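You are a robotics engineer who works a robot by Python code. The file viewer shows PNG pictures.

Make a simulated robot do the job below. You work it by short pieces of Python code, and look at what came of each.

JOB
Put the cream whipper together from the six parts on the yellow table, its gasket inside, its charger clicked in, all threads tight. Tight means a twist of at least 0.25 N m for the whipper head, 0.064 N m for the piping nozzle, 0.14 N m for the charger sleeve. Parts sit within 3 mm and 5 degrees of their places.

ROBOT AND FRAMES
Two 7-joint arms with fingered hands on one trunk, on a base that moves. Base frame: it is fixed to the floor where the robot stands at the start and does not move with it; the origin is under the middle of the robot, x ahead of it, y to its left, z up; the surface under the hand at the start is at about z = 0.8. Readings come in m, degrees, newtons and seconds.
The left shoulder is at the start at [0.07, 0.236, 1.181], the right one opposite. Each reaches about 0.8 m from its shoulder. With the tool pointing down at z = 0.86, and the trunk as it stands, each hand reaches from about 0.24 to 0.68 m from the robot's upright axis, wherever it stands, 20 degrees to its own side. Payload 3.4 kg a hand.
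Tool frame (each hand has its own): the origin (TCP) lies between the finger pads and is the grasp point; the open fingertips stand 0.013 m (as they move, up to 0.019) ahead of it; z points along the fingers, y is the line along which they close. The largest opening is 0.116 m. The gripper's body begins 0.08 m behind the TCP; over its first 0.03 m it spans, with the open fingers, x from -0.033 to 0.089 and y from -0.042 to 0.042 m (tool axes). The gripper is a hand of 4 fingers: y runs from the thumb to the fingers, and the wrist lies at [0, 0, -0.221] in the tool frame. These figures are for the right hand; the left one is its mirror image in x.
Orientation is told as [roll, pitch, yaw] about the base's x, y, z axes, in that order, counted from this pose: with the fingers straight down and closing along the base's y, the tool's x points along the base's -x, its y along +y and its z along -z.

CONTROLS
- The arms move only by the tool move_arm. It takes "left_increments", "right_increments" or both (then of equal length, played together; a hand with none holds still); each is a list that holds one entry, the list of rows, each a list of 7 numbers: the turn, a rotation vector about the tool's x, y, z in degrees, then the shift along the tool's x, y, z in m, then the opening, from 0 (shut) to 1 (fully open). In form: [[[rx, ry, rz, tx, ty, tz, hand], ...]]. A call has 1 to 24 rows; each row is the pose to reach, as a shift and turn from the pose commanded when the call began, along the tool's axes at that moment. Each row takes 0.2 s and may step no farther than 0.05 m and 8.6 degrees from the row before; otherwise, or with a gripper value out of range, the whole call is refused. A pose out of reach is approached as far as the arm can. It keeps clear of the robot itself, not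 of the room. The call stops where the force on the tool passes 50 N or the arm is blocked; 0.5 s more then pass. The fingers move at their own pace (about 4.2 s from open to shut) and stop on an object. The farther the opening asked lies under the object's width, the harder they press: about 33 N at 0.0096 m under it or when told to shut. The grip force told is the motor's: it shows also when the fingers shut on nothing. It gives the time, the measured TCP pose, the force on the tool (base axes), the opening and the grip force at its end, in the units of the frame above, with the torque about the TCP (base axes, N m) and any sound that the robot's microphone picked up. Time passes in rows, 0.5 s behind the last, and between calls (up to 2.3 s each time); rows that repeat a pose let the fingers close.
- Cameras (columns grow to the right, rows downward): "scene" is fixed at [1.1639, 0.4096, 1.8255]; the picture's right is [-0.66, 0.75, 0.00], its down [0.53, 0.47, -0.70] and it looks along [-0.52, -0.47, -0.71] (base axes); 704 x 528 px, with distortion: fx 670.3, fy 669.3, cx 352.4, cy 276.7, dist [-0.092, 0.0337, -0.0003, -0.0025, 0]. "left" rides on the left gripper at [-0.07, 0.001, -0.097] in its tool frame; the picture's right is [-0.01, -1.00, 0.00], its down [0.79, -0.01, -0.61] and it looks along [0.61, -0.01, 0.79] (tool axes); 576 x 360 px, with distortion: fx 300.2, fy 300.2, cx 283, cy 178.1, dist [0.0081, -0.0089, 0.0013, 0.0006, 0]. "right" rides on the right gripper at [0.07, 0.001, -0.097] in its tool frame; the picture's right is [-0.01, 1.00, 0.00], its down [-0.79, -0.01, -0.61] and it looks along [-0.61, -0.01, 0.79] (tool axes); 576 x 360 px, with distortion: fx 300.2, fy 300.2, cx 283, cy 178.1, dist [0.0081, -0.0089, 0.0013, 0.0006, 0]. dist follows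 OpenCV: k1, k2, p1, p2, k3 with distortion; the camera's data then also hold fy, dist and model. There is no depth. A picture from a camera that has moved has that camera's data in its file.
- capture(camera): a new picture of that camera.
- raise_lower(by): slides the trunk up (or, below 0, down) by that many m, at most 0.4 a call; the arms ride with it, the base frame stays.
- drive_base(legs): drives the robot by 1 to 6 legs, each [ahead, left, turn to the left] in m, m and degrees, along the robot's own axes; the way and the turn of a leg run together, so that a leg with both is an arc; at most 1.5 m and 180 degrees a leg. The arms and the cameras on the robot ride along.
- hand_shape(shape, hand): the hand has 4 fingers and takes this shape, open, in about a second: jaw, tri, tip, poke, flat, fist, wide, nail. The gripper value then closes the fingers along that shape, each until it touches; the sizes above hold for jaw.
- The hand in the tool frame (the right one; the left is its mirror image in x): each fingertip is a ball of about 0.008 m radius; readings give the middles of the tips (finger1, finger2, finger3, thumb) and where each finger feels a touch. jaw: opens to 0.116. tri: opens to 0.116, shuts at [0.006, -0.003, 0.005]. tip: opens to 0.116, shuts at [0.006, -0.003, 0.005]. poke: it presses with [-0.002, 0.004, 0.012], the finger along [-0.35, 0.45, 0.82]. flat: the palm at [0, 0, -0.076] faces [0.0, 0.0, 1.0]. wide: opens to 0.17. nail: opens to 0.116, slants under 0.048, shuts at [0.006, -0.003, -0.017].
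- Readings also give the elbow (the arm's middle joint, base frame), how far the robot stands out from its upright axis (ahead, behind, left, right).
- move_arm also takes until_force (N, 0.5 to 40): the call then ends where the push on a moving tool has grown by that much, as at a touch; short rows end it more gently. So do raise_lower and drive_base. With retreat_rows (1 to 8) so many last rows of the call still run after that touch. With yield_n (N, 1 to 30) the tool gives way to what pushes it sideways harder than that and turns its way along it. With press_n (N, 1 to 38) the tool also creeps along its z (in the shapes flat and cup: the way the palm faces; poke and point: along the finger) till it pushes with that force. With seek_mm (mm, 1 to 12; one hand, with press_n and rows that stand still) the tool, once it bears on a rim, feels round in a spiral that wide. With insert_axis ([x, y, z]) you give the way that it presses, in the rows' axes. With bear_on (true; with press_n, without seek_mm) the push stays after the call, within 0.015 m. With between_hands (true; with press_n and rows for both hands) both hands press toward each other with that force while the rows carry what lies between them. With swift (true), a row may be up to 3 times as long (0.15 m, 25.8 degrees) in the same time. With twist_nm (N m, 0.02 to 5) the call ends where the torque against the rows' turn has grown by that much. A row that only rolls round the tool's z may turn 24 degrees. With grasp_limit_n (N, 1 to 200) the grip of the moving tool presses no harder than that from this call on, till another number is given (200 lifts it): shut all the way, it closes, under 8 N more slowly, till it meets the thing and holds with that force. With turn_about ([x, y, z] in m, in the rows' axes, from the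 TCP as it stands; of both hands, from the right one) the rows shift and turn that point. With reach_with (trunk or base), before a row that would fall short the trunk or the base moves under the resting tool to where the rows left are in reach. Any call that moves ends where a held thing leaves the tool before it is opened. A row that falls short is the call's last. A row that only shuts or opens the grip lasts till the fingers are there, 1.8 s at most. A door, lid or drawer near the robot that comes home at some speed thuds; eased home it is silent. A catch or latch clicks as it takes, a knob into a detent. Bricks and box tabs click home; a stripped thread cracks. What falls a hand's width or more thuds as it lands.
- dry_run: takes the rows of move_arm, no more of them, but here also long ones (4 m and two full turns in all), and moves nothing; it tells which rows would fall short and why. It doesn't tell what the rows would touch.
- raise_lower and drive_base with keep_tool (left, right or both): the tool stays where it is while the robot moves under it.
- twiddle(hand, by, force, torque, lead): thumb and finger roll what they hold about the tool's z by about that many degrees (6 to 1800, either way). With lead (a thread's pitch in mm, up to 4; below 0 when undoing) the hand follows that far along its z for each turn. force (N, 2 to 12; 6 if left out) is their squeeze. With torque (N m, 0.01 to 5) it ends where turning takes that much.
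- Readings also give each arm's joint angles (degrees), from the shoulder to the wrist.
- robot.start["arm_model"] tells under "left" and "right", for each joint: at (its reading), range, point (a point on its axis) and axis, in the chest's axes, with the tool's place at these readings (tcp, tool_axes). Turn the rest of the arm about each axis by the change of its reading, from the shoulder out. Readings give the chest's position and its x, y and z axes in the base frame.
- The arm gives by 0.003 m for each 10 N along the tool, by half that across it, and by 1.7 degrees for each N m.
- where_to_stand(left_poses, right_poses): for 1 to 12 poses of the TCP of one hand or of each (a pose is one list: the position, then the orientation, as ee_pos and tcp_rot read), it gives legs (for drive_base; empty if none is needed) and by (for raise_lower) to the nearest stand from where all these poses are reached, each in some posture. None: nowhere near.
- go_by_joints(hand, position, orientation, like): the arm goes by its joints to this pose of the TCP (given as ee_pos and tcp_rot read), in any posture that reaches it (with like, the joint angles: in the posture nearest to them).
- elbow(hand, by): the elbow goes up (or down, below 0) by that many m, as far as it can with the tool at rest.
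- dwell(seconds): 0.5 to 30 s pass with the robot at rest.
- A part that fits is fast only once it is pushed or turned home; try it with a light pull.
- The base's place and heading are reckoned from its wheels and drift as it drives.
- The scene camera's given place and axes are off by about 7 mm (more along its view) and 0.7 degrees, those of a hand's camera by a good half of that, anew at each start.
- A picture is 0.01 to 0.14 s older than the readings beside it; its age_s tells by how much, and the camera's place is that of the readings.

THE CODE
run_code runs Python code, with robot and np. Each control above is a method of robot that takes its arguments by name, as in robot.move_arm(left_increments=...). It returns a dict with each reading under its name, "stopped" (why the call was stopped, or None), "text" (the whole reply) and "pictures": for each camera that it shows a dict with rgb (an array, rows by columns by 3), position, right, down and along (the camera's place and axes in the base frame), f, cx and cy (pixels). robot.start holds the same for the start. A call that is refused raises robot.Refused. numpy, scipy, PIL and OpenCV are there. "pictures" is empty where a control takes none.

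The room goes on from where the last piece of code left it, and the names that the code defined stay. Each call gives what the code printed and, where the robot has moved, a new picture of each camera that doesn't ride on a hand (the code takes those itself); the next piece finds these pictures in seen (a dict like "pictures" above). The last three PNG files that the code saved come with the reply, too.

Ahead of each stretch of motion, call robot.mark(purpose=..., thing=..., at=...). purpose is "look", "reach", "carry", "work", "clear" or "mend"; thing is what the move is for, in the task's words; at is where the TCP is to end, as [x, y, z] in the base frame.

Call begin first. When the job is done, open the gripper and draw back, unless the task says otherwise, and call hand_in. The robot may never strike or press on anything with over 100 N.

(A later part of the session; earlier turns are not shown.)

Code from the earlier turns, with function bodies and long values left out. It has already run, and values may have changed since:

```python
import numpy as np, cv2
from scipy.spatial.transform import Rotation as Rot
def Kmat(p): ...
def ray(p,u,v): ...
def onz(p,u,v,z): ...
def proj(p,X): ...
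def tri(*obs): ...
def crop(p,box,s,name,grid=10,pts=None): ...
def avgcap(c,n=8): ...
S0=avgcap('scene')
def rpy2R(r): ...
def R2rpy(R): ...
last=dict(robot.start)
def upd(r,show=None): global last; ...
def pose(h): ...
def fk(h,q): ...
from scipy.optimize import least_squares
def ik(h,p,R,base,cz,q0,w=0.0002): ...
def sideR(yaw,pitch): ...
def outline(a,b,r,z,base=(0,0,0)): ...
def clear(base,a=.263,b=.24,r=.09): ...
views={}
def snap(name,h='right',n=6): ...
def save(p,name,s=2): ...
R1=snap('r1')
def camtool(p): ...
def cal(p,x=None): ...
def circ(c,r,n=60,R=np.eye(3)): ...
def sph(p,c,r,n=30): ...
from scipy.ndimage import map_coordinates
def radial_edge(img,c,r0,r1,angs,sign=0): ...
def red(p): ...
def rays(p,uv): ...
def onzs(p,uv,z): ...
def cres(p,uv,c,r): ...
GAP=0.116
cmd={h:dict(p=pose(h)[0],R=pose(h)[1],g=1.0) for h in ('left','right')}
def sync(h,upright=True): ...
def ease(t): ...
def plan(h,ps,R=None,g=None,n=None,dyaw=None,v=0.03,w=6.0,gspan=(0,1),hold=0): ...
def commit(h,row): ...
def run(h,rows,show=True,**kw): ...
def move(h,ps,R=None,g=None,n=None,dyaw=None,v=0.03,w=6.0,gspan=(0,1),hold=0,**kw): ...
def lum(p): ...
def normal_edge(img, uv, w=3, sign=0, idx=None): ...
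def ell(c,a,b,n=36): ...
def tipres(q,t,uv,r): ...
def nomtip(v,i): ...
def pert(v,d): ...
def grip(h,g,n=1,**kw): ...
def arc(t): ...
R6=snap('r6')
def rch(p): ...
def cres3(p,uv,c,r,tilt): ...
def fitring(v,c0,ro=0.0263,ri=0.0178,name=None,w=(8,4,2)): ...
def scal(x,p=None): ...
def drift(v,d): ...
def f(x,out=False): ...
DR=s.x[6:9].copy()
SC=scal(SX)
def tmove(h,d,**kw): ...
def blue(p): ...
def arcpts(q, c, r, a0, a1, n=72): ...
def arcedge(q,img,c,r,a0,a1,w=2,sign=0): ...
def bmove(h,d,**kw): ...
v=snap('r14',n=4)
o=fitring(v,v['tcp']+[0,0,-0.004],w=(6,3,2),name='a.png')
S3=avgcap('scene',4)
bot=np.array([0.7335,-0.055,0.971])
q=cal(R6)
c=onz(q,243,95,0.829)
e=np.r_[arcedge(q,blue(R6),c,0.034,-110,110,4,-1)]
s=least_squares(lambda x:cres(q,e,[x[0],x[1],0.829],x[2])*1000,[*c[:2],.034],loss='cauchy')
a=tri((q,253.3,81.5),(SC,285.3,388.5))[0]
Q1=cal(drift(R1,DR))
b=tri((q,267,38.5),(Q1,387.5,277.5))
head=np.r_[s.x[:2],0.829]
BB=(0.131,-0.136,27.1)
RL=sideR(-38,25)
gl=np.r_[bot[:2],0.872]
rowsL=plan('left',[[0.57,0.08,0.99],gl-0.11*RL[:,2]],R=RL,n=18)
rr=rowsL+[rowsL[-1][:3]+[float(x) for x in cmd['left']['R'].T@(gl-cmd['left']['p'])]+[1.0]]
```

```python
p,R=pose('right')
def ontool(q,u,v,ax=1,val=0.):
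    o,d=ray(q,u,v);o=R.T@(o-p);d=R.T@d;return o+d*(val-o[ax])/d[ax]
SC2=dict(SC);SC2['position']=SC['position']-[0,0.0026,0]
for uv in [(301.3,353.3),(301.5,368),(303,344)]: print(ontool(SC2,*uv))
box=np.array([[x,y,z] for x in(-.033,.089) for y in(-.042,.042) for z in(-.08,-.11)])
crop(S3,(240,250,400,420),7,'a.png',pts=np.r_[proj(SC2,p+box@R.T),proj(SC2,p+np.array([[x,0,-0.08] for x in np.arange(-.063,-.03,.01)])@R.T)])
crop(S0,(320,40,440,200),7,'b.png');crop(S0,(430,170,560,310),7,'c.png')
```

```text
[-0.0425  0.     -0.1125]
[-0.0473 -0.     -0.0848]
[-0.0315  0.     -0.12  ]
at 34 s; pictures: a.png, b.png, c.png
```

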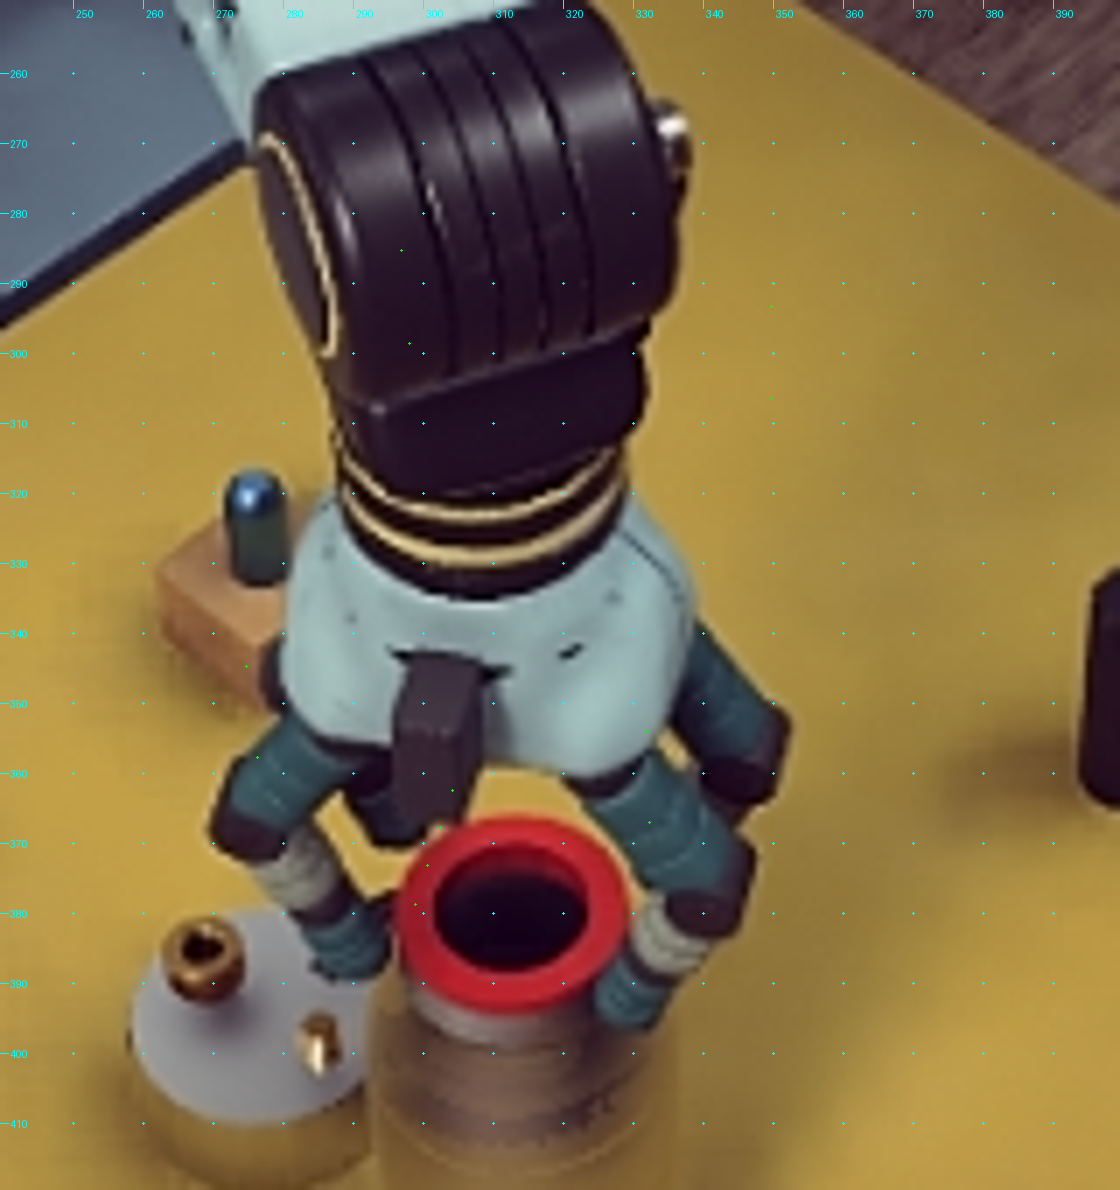

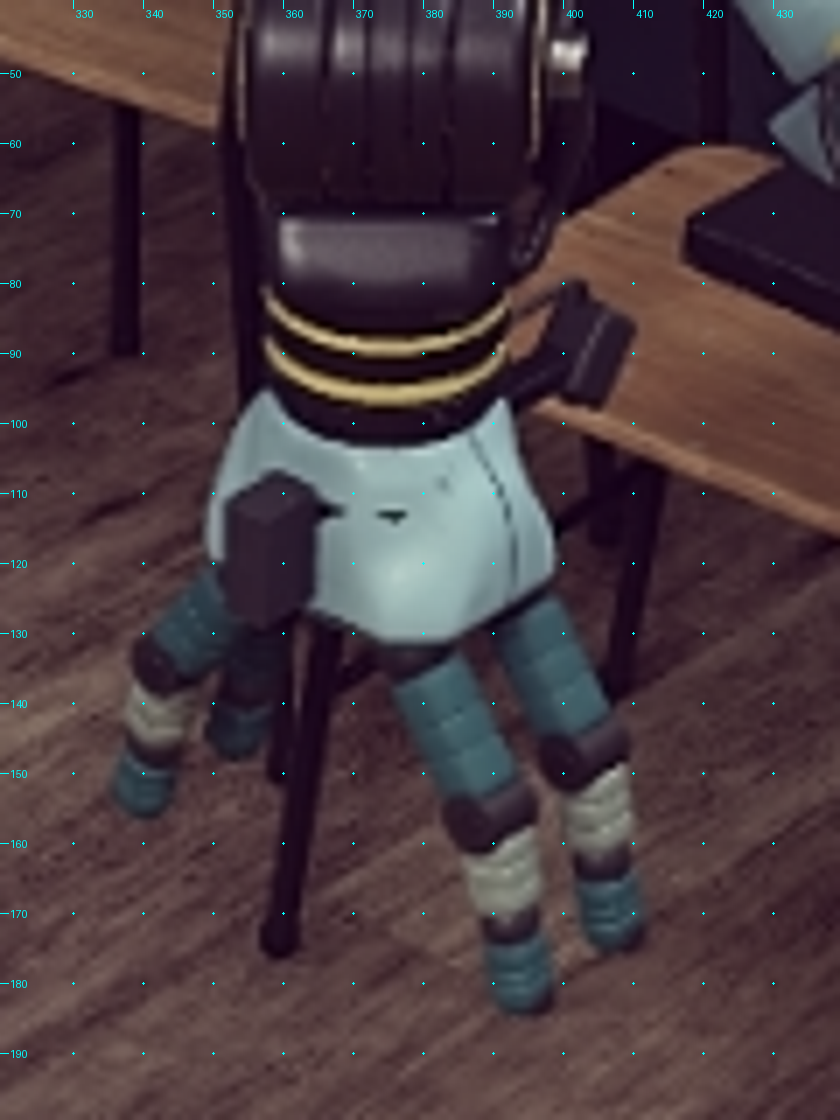

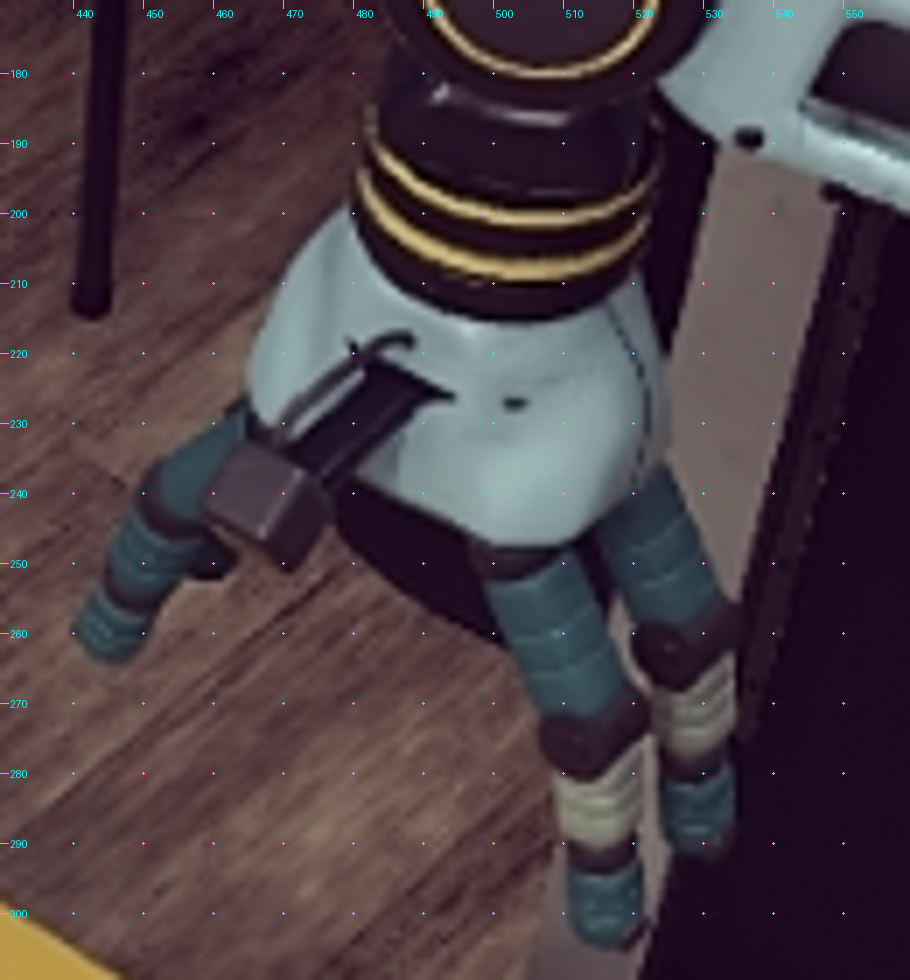

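```python
RL=sideR(-38,20)@Rot.from_euler('z',180,degrees=True).as_matrix();gl=np.r_[bot[:2],0.868]-0.003*RL[:,2]
print(ik('left',gl,RL,BB,1.179,np.array([60,0,-80,55,-90,20,50.])))
print(np.degrees(Rot.from_matrix(cmd['left']['R'].T@RL).magnitude()))
pre=gl-0.125*RL[:,2]
rowsL=plan('left',[[0.56,0.09,1.0],pre],R=RL,n=23)
rowsR=plan('right',[[0.7335,-0.058,1.008],[0.731,-0.11,1.02],[0.729,-0.168,0.985],[0.729,-0.162,0.91],[0.729,-0.157,0.862]],R=rpy2R([0,0,90]),g=0.078/GAP,n=23,gspan=(0.1,0.6))
d=robot.dry_run(left_increments=[rowsL],right_increments=[rowsR]);print(d['text'])
rr=rowsL+[rowsL[-1][:3]+[float(x) for x in cmd['left']['R'].T@(gl-cmd['left']['p'])]+[1.0]]
d2=robot.dry_run(left_increments=[rr]);print(d2['text'])
if 'fall short' not in d['text']+d2['text']:
    robot.mark(purpose='reach',thing='whipper head',at=[0.729,-0.156,0.82])
    r=upd(robot.move_arm(left_increments=[rowsL],right_increments=[rowsR]),'both');commit('left',rowsL[-1]);commit('right',rowsR[-1])
    v=snap('r15');save(v,'a.png');vl=snap('l2','left');save(vl,'b.png')
```

```text
(array([ 51.,  -0., -72.,  55., -83.,  17.,  38.]), 0.0, array([0.289, 0.18 , 1.013]))
127.77563885571034
every row is in reach
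left fingertips at the last pose, as now bent (base frame): [[0.596, -0.032, 0.891], [0.606, -0.04, 0.927], [0.687, 0.064, 0.927], [0.677, 0.072, 0.891]]
right fingertips at the last pose, as now bent (base frame): [[0.698, -0.176, 0.857], [0.697, -0.138, 0.856], [0.76, -0.139, 0.857], [0.76, -0.177, 0.857]]
every row is in reach
left fingertips at the last pose, as now bent (base frame): [[0.689, -0.104, 0.848], [0.699, -0.112, 0.884], [0.78, -0.008, 0.884], [0.77, 0.0, 0.848]]
t: 39.4
left_ee_pos: [0.6389, 0.0189, 0.9119]
left_tcp_rot: [-0.5, 69.7, 141.7]
left_contact_force: [-0.3, 0.2, 0.2]
left_ft_torque: [-0.01, 0.01, 0.07]
left_finger_gap: 0.116
left_grip_force: 0.1
left_shape: jaw
left_fingertips: [[-0.0185, 0.066, 0.0052], [0.0189, 0.0658, 0.0054], [0.0189, -0.0655, 0.0047], [-0.0195, -0.0657, 0.0046]]
left_joint angles: [58.6, 31.1, -85.2, 94.4, -115.4, 10.8, 87.2]
left_elbow: [0.2165, 0.3083, 1.0511]
right_ee_pos: [0.7289, -0.1577, 0.8608]
right_tcp_rot: [-0.1, 0.0, 89.7]
right_contact_force: [-0.3, -0.2, 0.0]
right_ft_torque: [0.0, 0.0, -0.01]
right_finger_gap: 0.0757
right_grip_force: 0.2
right_shape: jaw
right_fingertips: [[0.0187, 0.0468, 0.0039], [-0.0185, 0.0466, 0.005], [-0.0185, -0.0465, 0.0038], [0.0178, -0.0467, 0.0035]]
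right_joint angles: [80.7, 51.7, -93.5, 84.9, -95.1, 78.6, 61.5]
right_elbow: [0.5557, -0.4051, 1.1459]
left joints allow a turn about the tool's z of: [310.0, -130.0]
right joints allow a turn about the tool's z of: [110.0, -230.0]
trunk travel left (down, up): [-0.686, 0.254]
robot x, y, heading: [0.1295, -0.137, 27.1]
chest position: [0.1312, -0.1366, 1.1792]
at 39 s; pictures: scene, a.png, b.png
```

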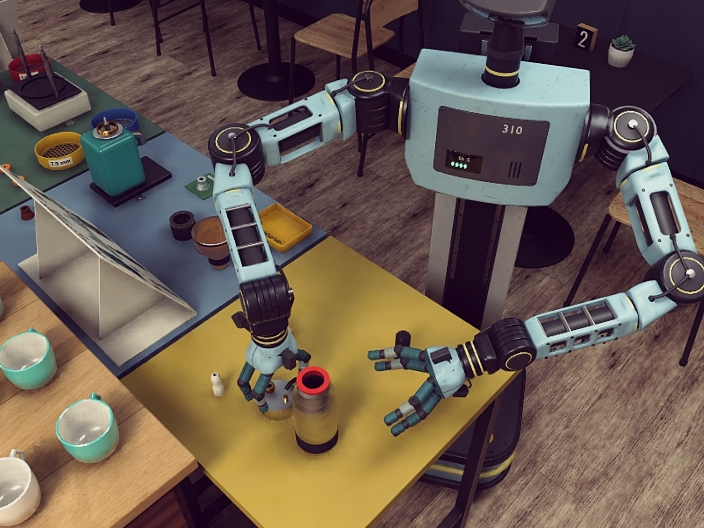

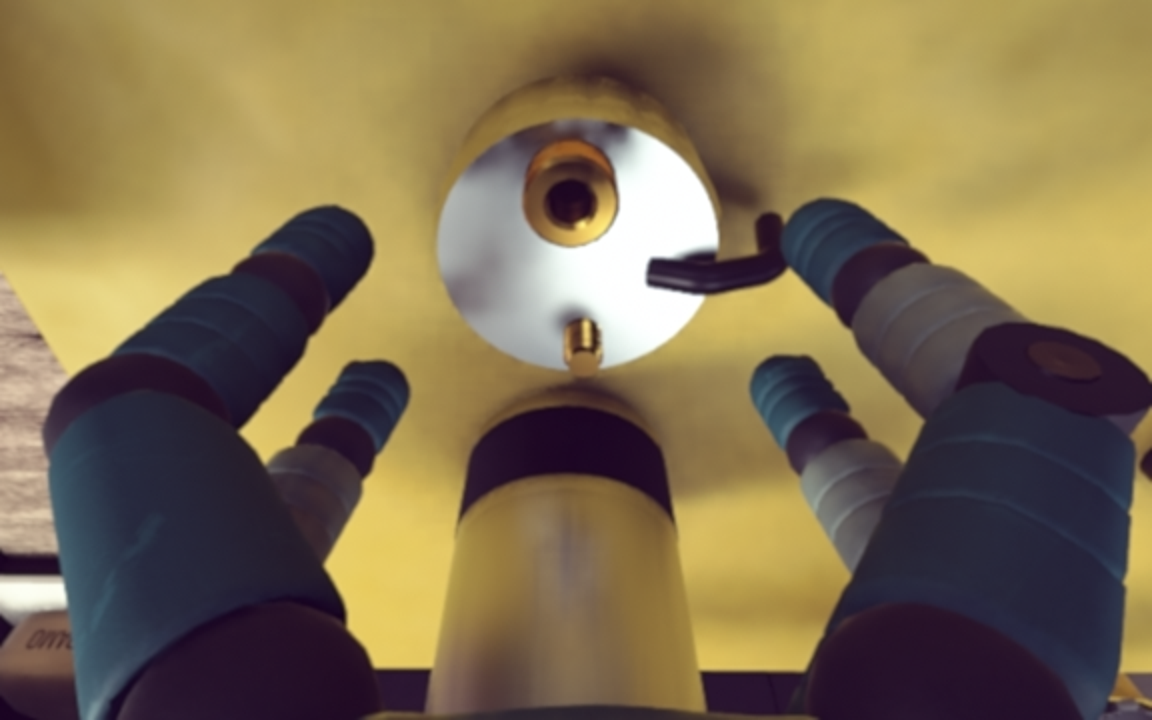

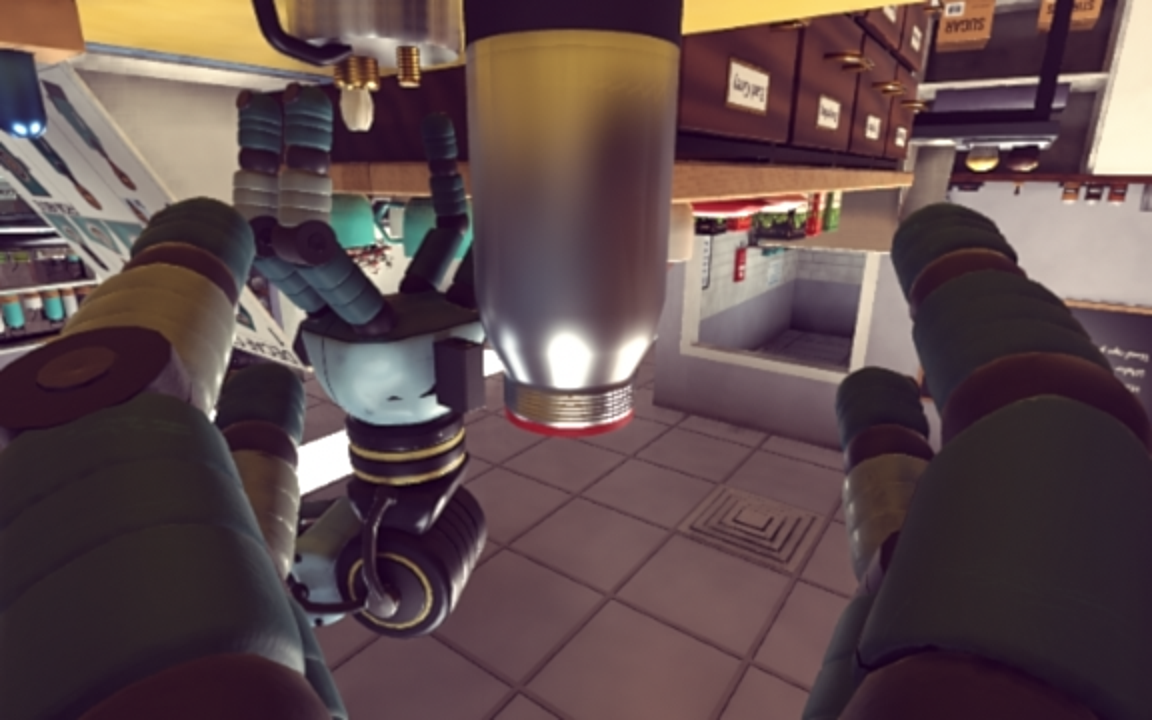

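```python
v=views['r15'];q=cal(v);vl=views['l2']
crop(vl,(240,175,330,225),12,'b.png');crop(vl,(120,0,240,70),10,'c.png')
e=arcedge(q,blue(v),head,0.0347,0,360,4,-1)
e6=arcedge(cal(R6),blue(R6),head,0.0347,-110,110,3,-1)
eS=arcedge(SC2,blue(S0),head,0.0347,-100,30,2.5,-1)
for z in (0.827,0.829,0.831):
    s=least_squares(lambda x:cres(q,e,[x[0],x[1],z],x[2])*1000,[*head[:2],.034],loss='cauchy',f_scale=.3)
    s6=least_squares(lambda x:cres(cal(R6),e6,[x[0],x[1],z],x[2])*1000,[*head[:2],.034],loss='cauchy',f_scale=.3)
    sS=least_squares(lambda x:cres(SC2,eS,[x[0],x[1],z],0.0345)*1000,[*head[:2]],loss='cauchy',f_scale=.3)
    print(z,s.x,s6.x,sS.x)
print('inlet',tri((q,285,101),(cal(R6),220.4,93.4),(SC2,268.4,384.8)),'spout',tri((q,292,180.5),(SC2,285,396)))
crop(v,(205,25,405,205),6,'a.png',pts=e)
```

```text
0.827 [ 0.729  -0.1562  0.0349] [ 0.7297 -0.1561  0.0348] [ 0.7263 -0.1602]
0.829 [ 0.729  -0.1573  0.0343] [ 0.7289 -0.1563  0.0345] [ 0.7271 -0.1591]
0.831 [ 0.729  -0.1584  0.0338] [ 0.728  -0.1564  0.0343] [ 0.7279 -0.1579]
inlet (array([ 0.7298, -0.1777,  0.8422]), [0.0007, 0.001, 0.0006]) spout (array([ 0.7273, -0.1376,  0.8438]), [0.0001, 0.0001])
at 39 s; pictures: b.png, c.png, a.png
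```

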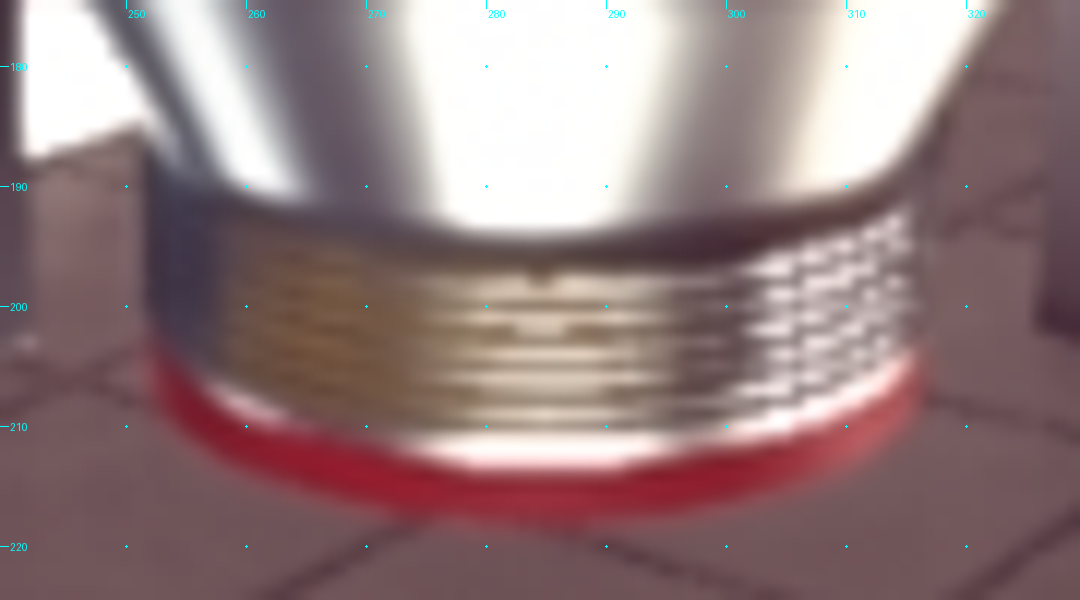

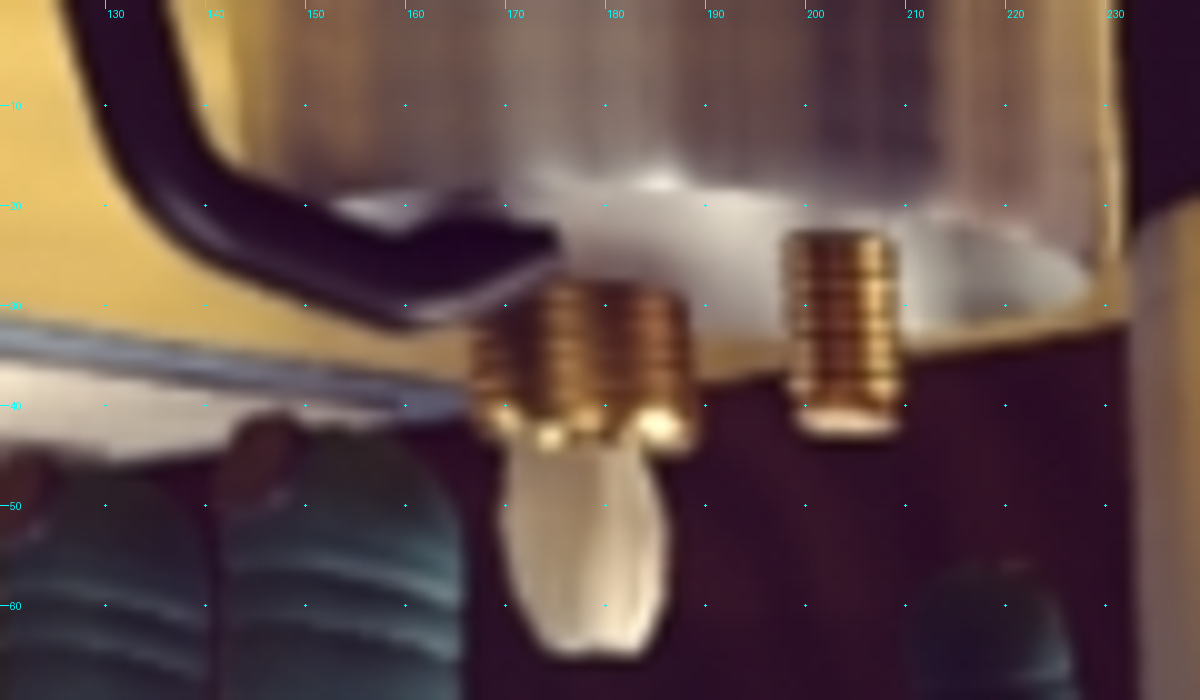

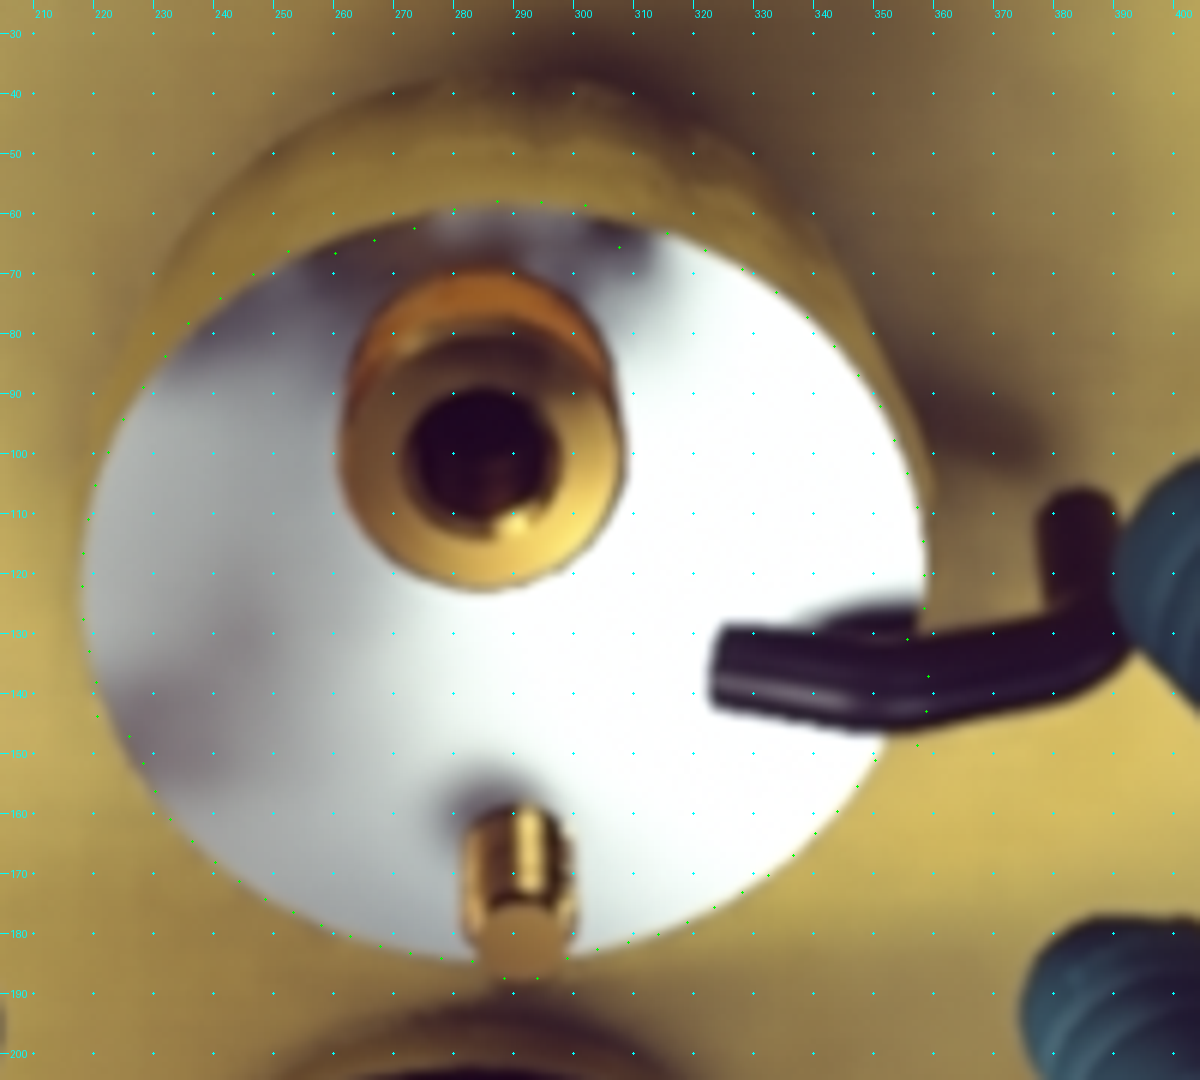

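```python
print(onz(q,323,136,0.8325),onz(q,384,112,0.811))
r=move('right',cmd['right']['p']+[0.0,0.0005,-0.0405],R=rpy2R([0,0,92.5]),g=0.070/GAP,n=6,gspan=(0.5,1))
r=grip('right',0.048/GAP,grasp_limit_n=18)
v=snap('r16');crop(v,(140,40,440,280),4,'a.png',grid=20)
```

```text
[ 0.7121 -0.156   0.8325] [ 0.6775 -0.1579  0.811 ]
t: 41.2
right_ee_pos: [0.7293, -0.1564, 0.8198]
right_tcp_rot: [0.0, -0.3, 92.2]
right_contact_force: [-0.3, -1.3, -0.2]
right_ft_torque: [0.01, 0.01, 0.0]
right_finger_gap: 0.0695
right_grip_force: 0.0
right_shape: jaw
right_fingertips: [[0.0188, 0.0431, 0.005], [-0.0191, 0.0429, 0.0048], [-0.0193, -0.0426, 0.0053], [0.0177, -0.0428, 0.004]]
right_joint angles: [76.4, 49.3, -94.6, 80.9, -96.6, 73.6, 57.8]
right_elbow: [0.5572, -0.3977, 1.1317]
right joints allow a turn about the tool's z of: [110.0, -230.0]
trunk travel left (down, up): [-0.686, 0.254]
robot x, y, heading: [0.1295, -0.137, 27.1]
chest position: [0.1312, -0.1366, 1.1792]
t: 42.4
right_ee_pos: [0.7293, -0.1565, 0.8195]
right_tcp_rot: [0.1, -0.3, 92.2]
right_contact_force: [-0.1, 0.4, 0.1]
right_mean force: [-0.03, 0.09, 0.08]
right_ft_torque: [0.02, 0.01, 0.03]
right_finger_gap: 0.0559
right_grip_force: 17.6
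right_shape: jaw
right_fingertips: [[0.0191, 0.0367, 0.0051], [-0.0191, 0.0367, 0.0041], [-0.0195, -0.0351, 0.0041], [0.019, -0.0365, 0.0044]]
right_touch: [[0.0164, 0.0325, 0.0052], [-0.0154, 0.031, 0.0044], [-0.0153, -0.0308, 0.0035], [0.0158, -0.0329, 0.0041]]
right_joint angles: [76.4, 49.4, -94.6, 80.9, -96.6, 73.6, 57.8]
right_elbow: [0.5572, -0.3977, 1.1317]
right joints allow a turn about the tool's z of: [110.0, -230.0]
trunk travel left (down, up): [-0.686, 0.254]
robot x, y, heading: [0.1295, -0.137, 27.1]
chest position: [0.1314, -0.1366, 1.1792]
at 42 s; pictures: scene, a.png
```

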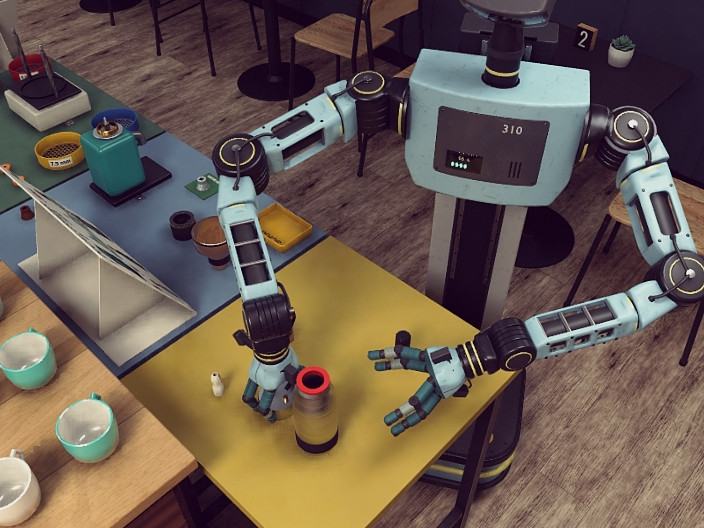

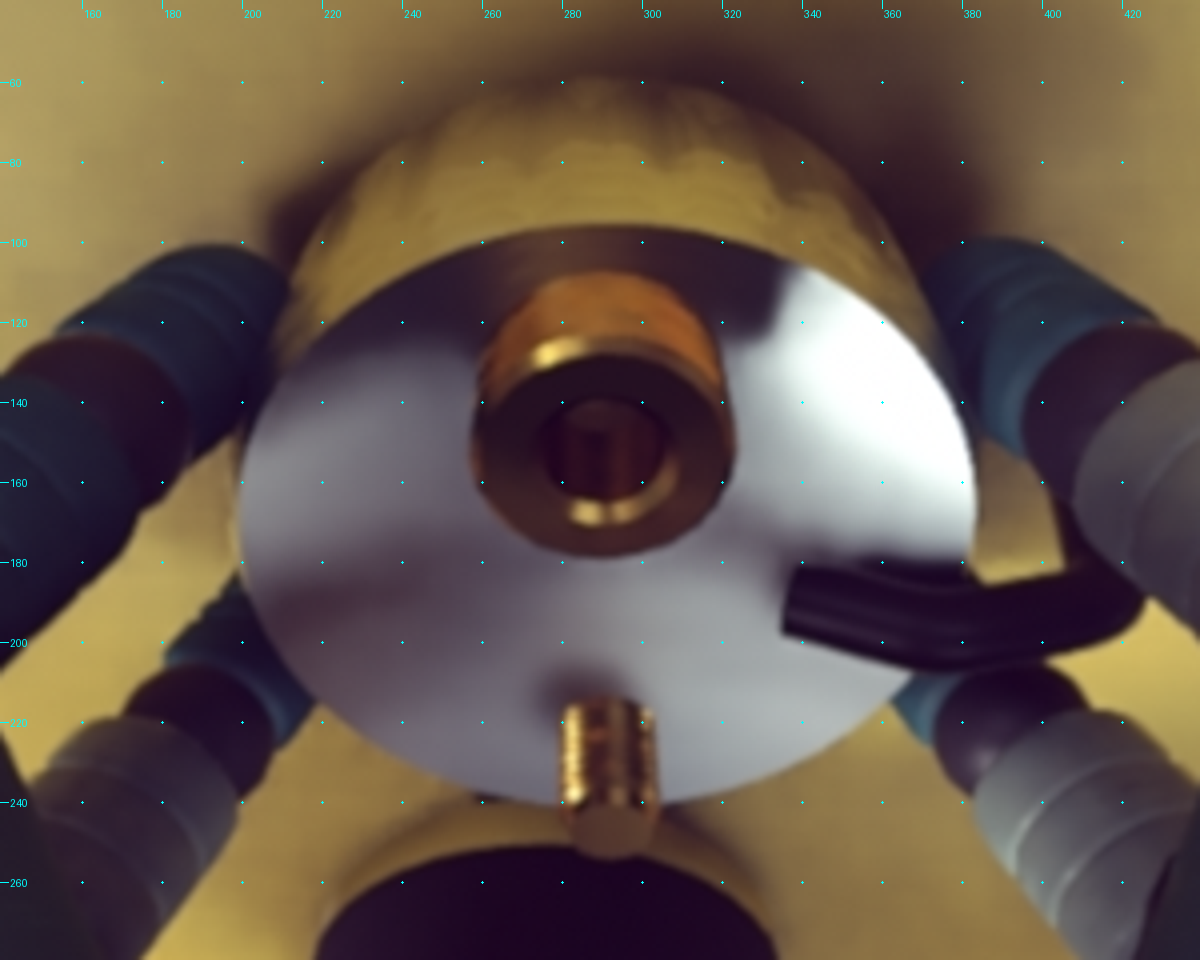

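```python
def plan2(h,ps,dyaw,n,span=(0,1),g=None,gspan=(0,1),hold=0):
    rows=plan(h,ps,n=n,g=g,gspan=gspan)
    for i,row in enumerate(rows):
        t=np.clip(((i+1)/n-span[0])/(span[1]-span[0]),0,1);row[2]=float(-dyaw*(0.5*t+0.5*(3*t*t-2*t**3)))
    return rows+[rows[-1]]*hold
off=pose('right')[0]-cmd['right']['p'];print(off)
rows=plan2('right',[[0.7293,-0.163,0.87],[0.7295,-0.168,0.96],[0.731,-0.14,1.01],[0.7325,-0.09,1.018],[0.7336,-0.0548,1.004]],220,22,span=(0.42,1))
d=robot.dry_run(right_increments=[rows]);print(d['text'])
if 'fall short' not in d['text']:
    robot.mark(purpose='carry',thing='whipper head',at=[0.7336,-0.055,0.98])
    r=run('right',rows)
    v=snap('r17');vl=snap('l3','left');S4=avgcap('scene',4)
    crop(v,(140,20,440,280),4,'a.png',grid=20);crop(vl,(210,170,360,270),7,'b.png');crop(S4,(270,320,360,410),10,'c.png')
```

```text
[ 0.0003  0.     -0.002 ]
every row is in reach
right fingertips at the last pose, as now bent (base frame): [[0.748, -0.017, 0.999], [0.773, -0.046, 1.0], [0.721, -0.093, 0.999], [0.694, -0.066, 0.999]]
Traceback (most recent call last):
  File "code37", line 12, in <module>
    r=run('right',rows)
  File "code10", line 26, in run
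    r=upd(robot.move_arm(**{h+'_increments':[rows]},**kw),h if show else None)
          ~~~~~~~~~~~~~~^^^^^^^^^^^^^^^^^^^^^^^^^^^^^^^^^
Refused: row 11 steps farther than a row can; nothing moved
at 42 s; pictures: scene
```

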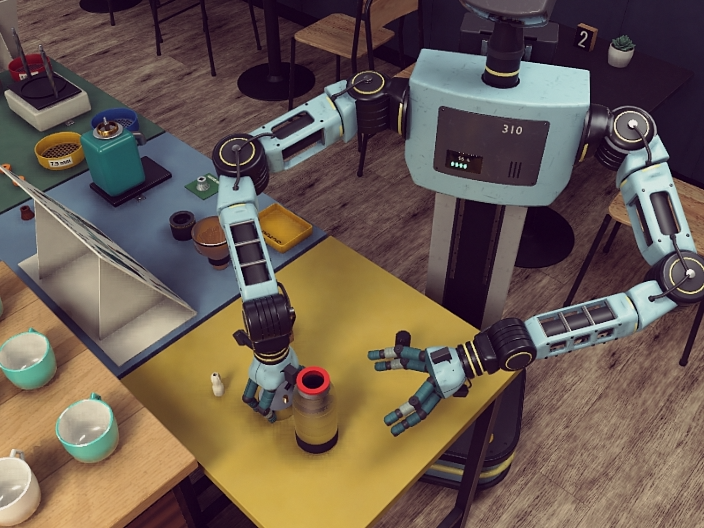

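```python
robot.mark(purpose='carry',thing='whipper head',at=[0.7336,-0.055,0.98])
r=run('right',rows,swift=True)
v=snap('r17');vl=snap('l3','left');S4=avgcap('scene',4)
crop(v,(140,20,440,280),4,'a.png',grid=20);crop(vl,(210,170,360,270),7,'b.png');crop(S4,(270,320,360,410),10,'c.png')
```

```text
t: 47.7
right_ee_pos: [0.7345, -0.0557, 1.002]
right_tcp_rot: [0.3, 0.3, -48.1]
right_contact_force: [-0.6, 0.1, -2.9]
right_ft_torque: [0.01, 0.01, 0.01]
right_finger_gap: 0.0559
right_grip_force: 17.5
right_shape: jaw
right_fingertips: [[0.0191, 0.0367, 0.0051], [-0.0191, 0.0367, 0.0041], [-0.0195, -0.0351, 0.0041], [0.019, -0.0365, 0.0044]]
right_touch: [[0.0164, 0.0334, 0.0055], [-0.0154, 0.0312, 0.0044], [-0.0159, -0.0312, 0.0039], [0.0157, -0.0325, 0.0036]]
right_joint angles: [93.0, 33.4, -85.9, 70.3, -89.6, 95.6, -157.9]
right_elbow: [0.5716, -0.3175, 1.1932]
right joints allow a turn about the tool's z of: [330.0, -10.0]
trunk travel left (down, up): [-0.686, 0.254]
robot x, y, heading: [0.1295, -0.137, 27.1]
chest position: [0.1319, -0.1369, 1.1787]
at 48 s; pictures: scene, a.png, b.png, c.png
```

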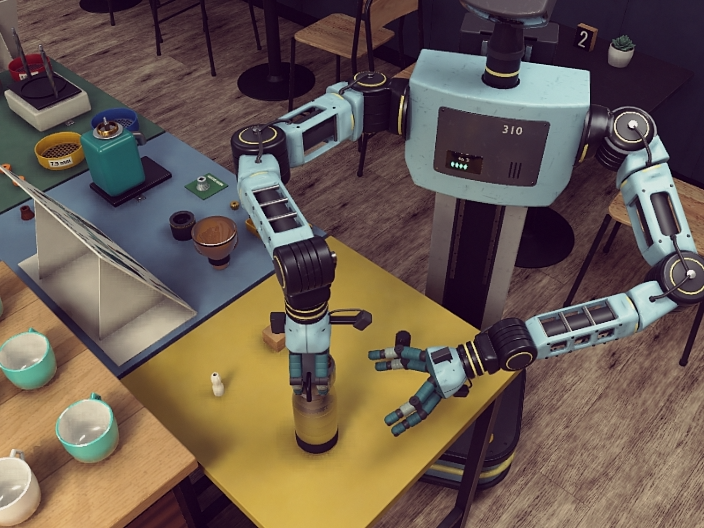

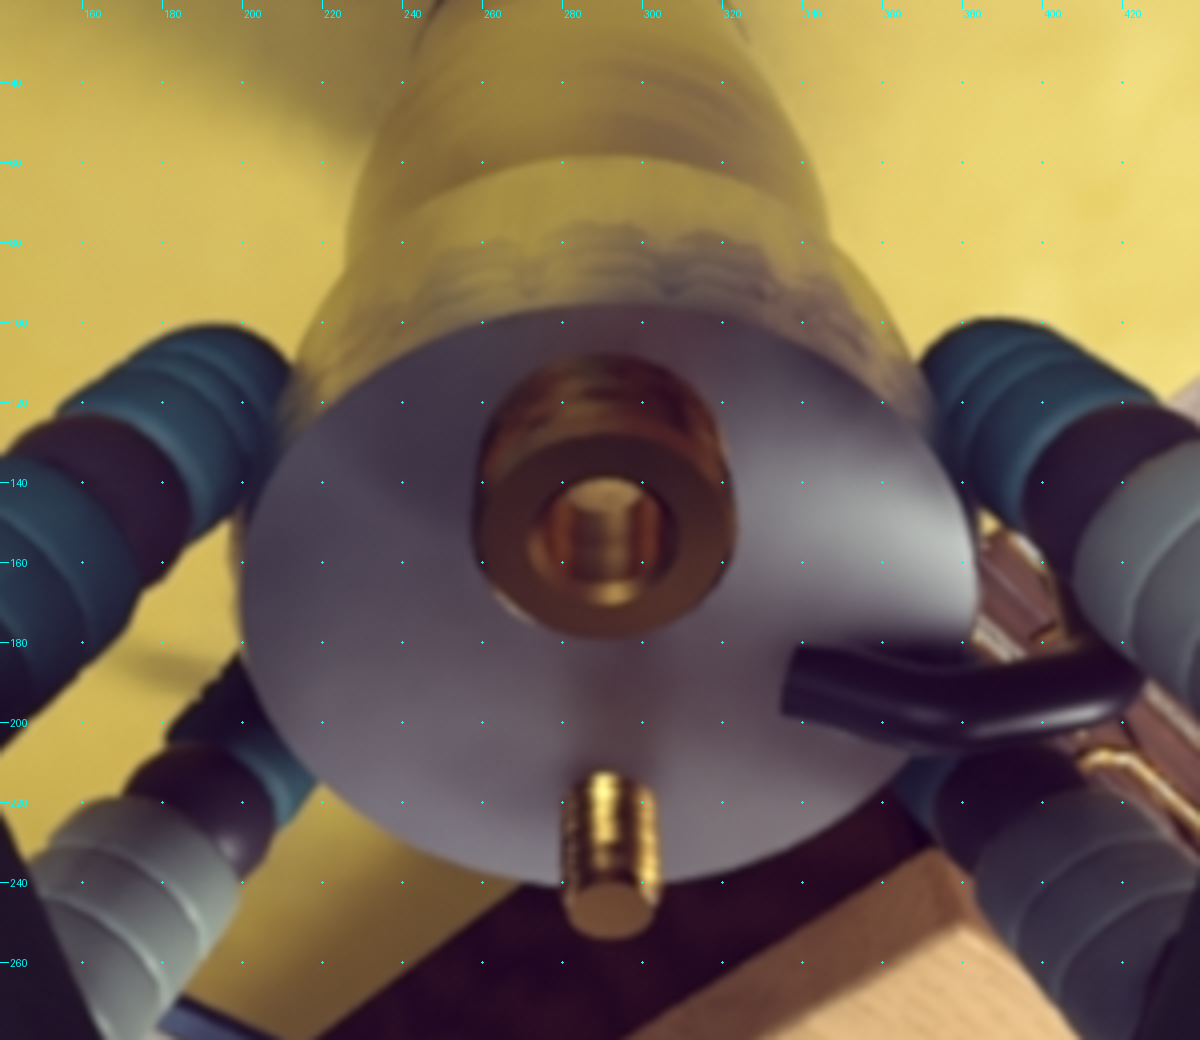

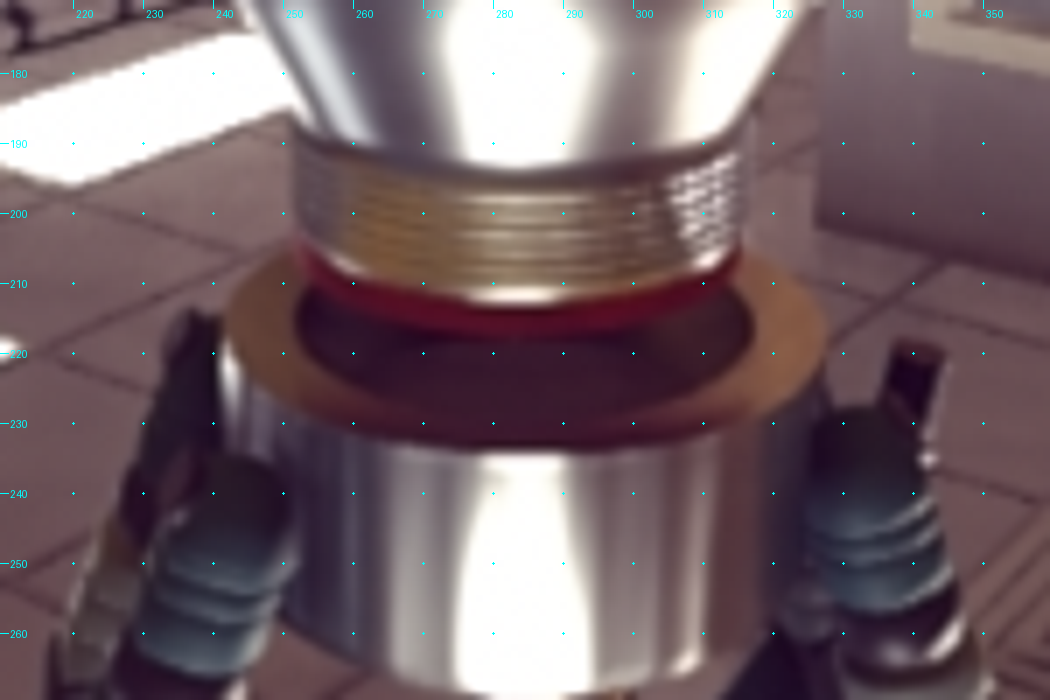

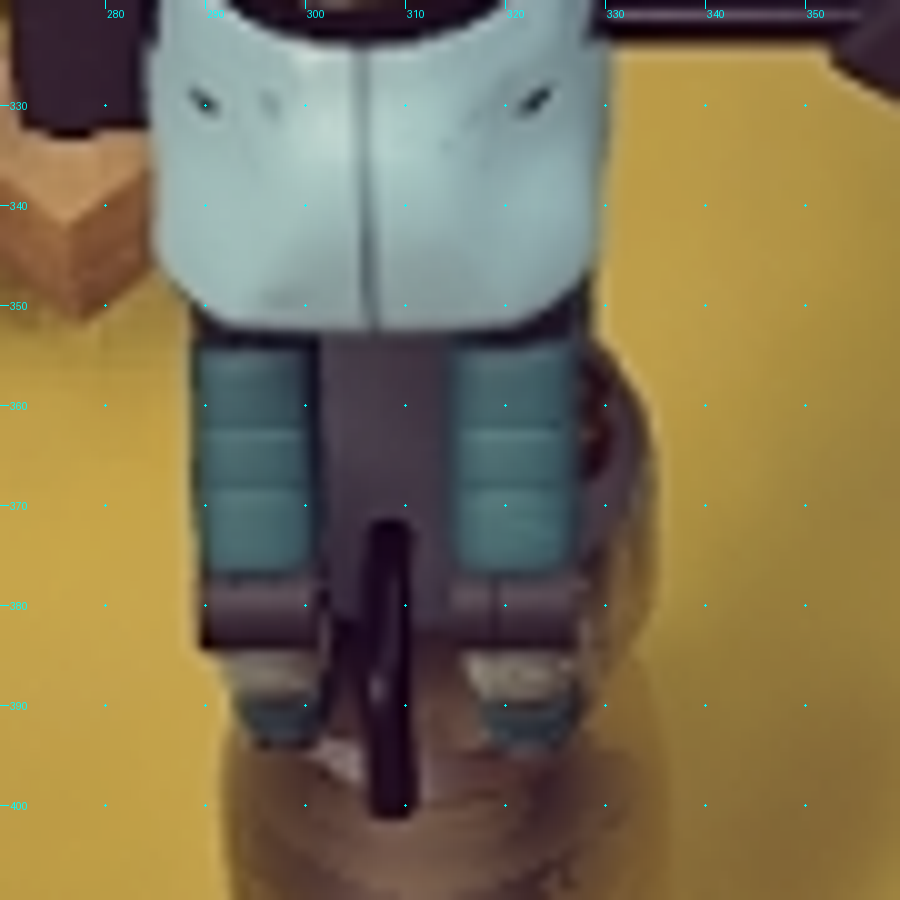

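```python
def yb(p): a=p['rgb'].astype(float);return a[...,0]-a[...,2]
def cgrad_edge(p,uv,w,idx=None):
    t=np.roll(uv,-1,0)-np.roll(uv,1,0);nn=np.stack([t[:,1],-t[:,0]],1);nn/=np.linalg.norm(nn,axis=1)[:,None];out=[];a=np.sqrt(p['rgb'].astype(float))
    for i in (range(len(uv)) if idx is None else idx):
        rr=np.arange(-w-1,w+1,0.1);g=0
        for ch in range(3):
            vv=map_coordinates(a[...,ch],[uv[i,1]+rr*nn[i,1],uv[i,0]+rr*nn[i,0]],order=1);g=g+np.convolve(np.gradient(vv),np.hanning(21),'same')**2
        out.append(uv[i]+rr[10:-10][np.argmax(g[10:-10])]*nn[i])
    return np.array(out)
def fitcirc(v,c,r,free='xyz',arcs=((0,360),),ws=(5,3,2),q=None):
    q=cal(v) if q is None else q;c=np.array(c,float)
    for w in ws:
        e=np.concatenate([cgrad_edge(v,arcpts(q,c,r,*a)[0],w,arcpts(q,c,r,*a)[1]) for a in arcs])
        x0=np.r_[c,r];m=np.array([k in free for k in 'xyzr'])
        def g(y): x=x0.copy();x[m]=y;return x
        s=least_squares(lambda y:cres(q,e,g(y)[:3],g(y)[3])*1000,x0[m],loss='cauchy',f_scale=.2,x_scale=.001);c,r=g(s.x)[:3],g(s.x)[3]
    return c,r,e,np.median(np.abs(s.fun))
for n in ('r15','r16','r17'):
    v=views[n];c0=head if n=='r15' else v['tcp']+[0,0,0.009]
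    c,r_,e,m=fitcirc(v,c0,0.0344);print(n,c,v['R'].T@(c-v['tcp']),m)
cg,rg,e,m=fitcirc(S3,[0.7338,-0.055,0.974],0.0265,'xyr',q=SC2,ws=(2,2));print('gasket in scene',cg,rg)
print('pred head right edge',proj(SC2,circ([*cg[:2],1.011],0.0344))[:,0].max(), 'axis',proj(SC2,[[*cg[:2],1.08],[*cg[:2],1.0]]))
print(lum(S4)[369,331:340],lum(S4)[340,280:290],lum(S4)[340,325:335])
```

```text
r15 [ 0.729  -0.1571  0.8288] [-0.0006 -0.      0.032 ] 0.09905935990723452
r16 [ 0.7287 -0.1572  0.8297] [ 0.0006  0.0006 -0.0102] 0.14697860550318478
r17 [ 0.7347 -0.055   1.012 ] [ 0.0005  0.0007 -0.01  ] 0.12612182118193482
gasket in scene [ 0.7342 -0.0549  0.974 ] 0.02728361025457161
pred head right edge 333.6125444684467 axis [[309.1026 336.4907]
 [311.5371 369.7854]]
[ 63.   60.   83.5  87.  115.5 165.  160.  159.  158. ] [105.5  97.5 102.5 107.  100.5 133.5 167.  169.  171.  172. ] [161.5 158.5 154.  146.  131.  154.  168.  170.  170.  171. ]
at 48 s; pictures: none, as the robot has not moved
```

```python
def row_edge(p,vv,u0,w=5):
    a=np.sqrt(p['rgb'].astype(float));uu=np.arange(u0-w,u0+w,0.1);g=0
    for ch in range(3): g=g+np.convolve(np.gradient(map_coordinates(a[...,ch],[uu*0+vv,uu],order=1)),np.hanning(25),'same')**2
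    return uu[np.argmax(g)]
for n in ('r11','r17'):
    v=views[n];q=cal(v);out=[]
    for vv,ul,ur in [(40,239,332),(50,234,338),(60,230,343),(70,227.5,345.5)]:
        a,b=row_edge(v,vv,ul),row_edge(v,vv,ur);out.append((round(a,1),round(b,1),round(b-a,1)))
    print(n,out,v['R'].T@(np.r_[bot[:2],0.9]-v['tcp']),v['R'].T@(bot-v['tcp']))
v=views['r17'];print(proj(SC2,v['tcp']+np.array([[0,0.042,-0.085],[0.0005,0.018,-0.013],[0.0005,0.054,0.009]])@v['R'].T))
crop(views['r11'],(210,0,360,110),7,'a.png');crop(v,(210,0,360,110),7,'b.png')
```

```text
r11 [(np.float64(242.9), np.float64(330.5), np.float64(87.6)), (np.float64(236.8), np.float64(334.7), np.float64(97.9)), (np.float64(232.5), np.float64(339.4), np.float64(106.9)), (np.float64(229.0), np.float64(343.7), np.float64(114.7))] [-0.0009 -0.001   0.1013] [-0.0012 -0.001   0.0303]
r17 [(np.float64(239.7), np.float64(331.3), np.float64(91.6)), (np.float64(235.5), np.float64(337.0), np.float64(101.5)), (np.float64(231.1), np.float64(342.5), np.float64(111.4)), (np.float64(227.7), np.float64(345.7), np.float64(118.0))] [ 0.0007 -0.0008  0.102 ] [ 0.001  -0.0004  0.031 ]
[[306.6445 355.5798]
 [310.3499 373.044 ]
 [310.0302 401.1376]]
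at 48 s; pictures: a.png, b.png
```

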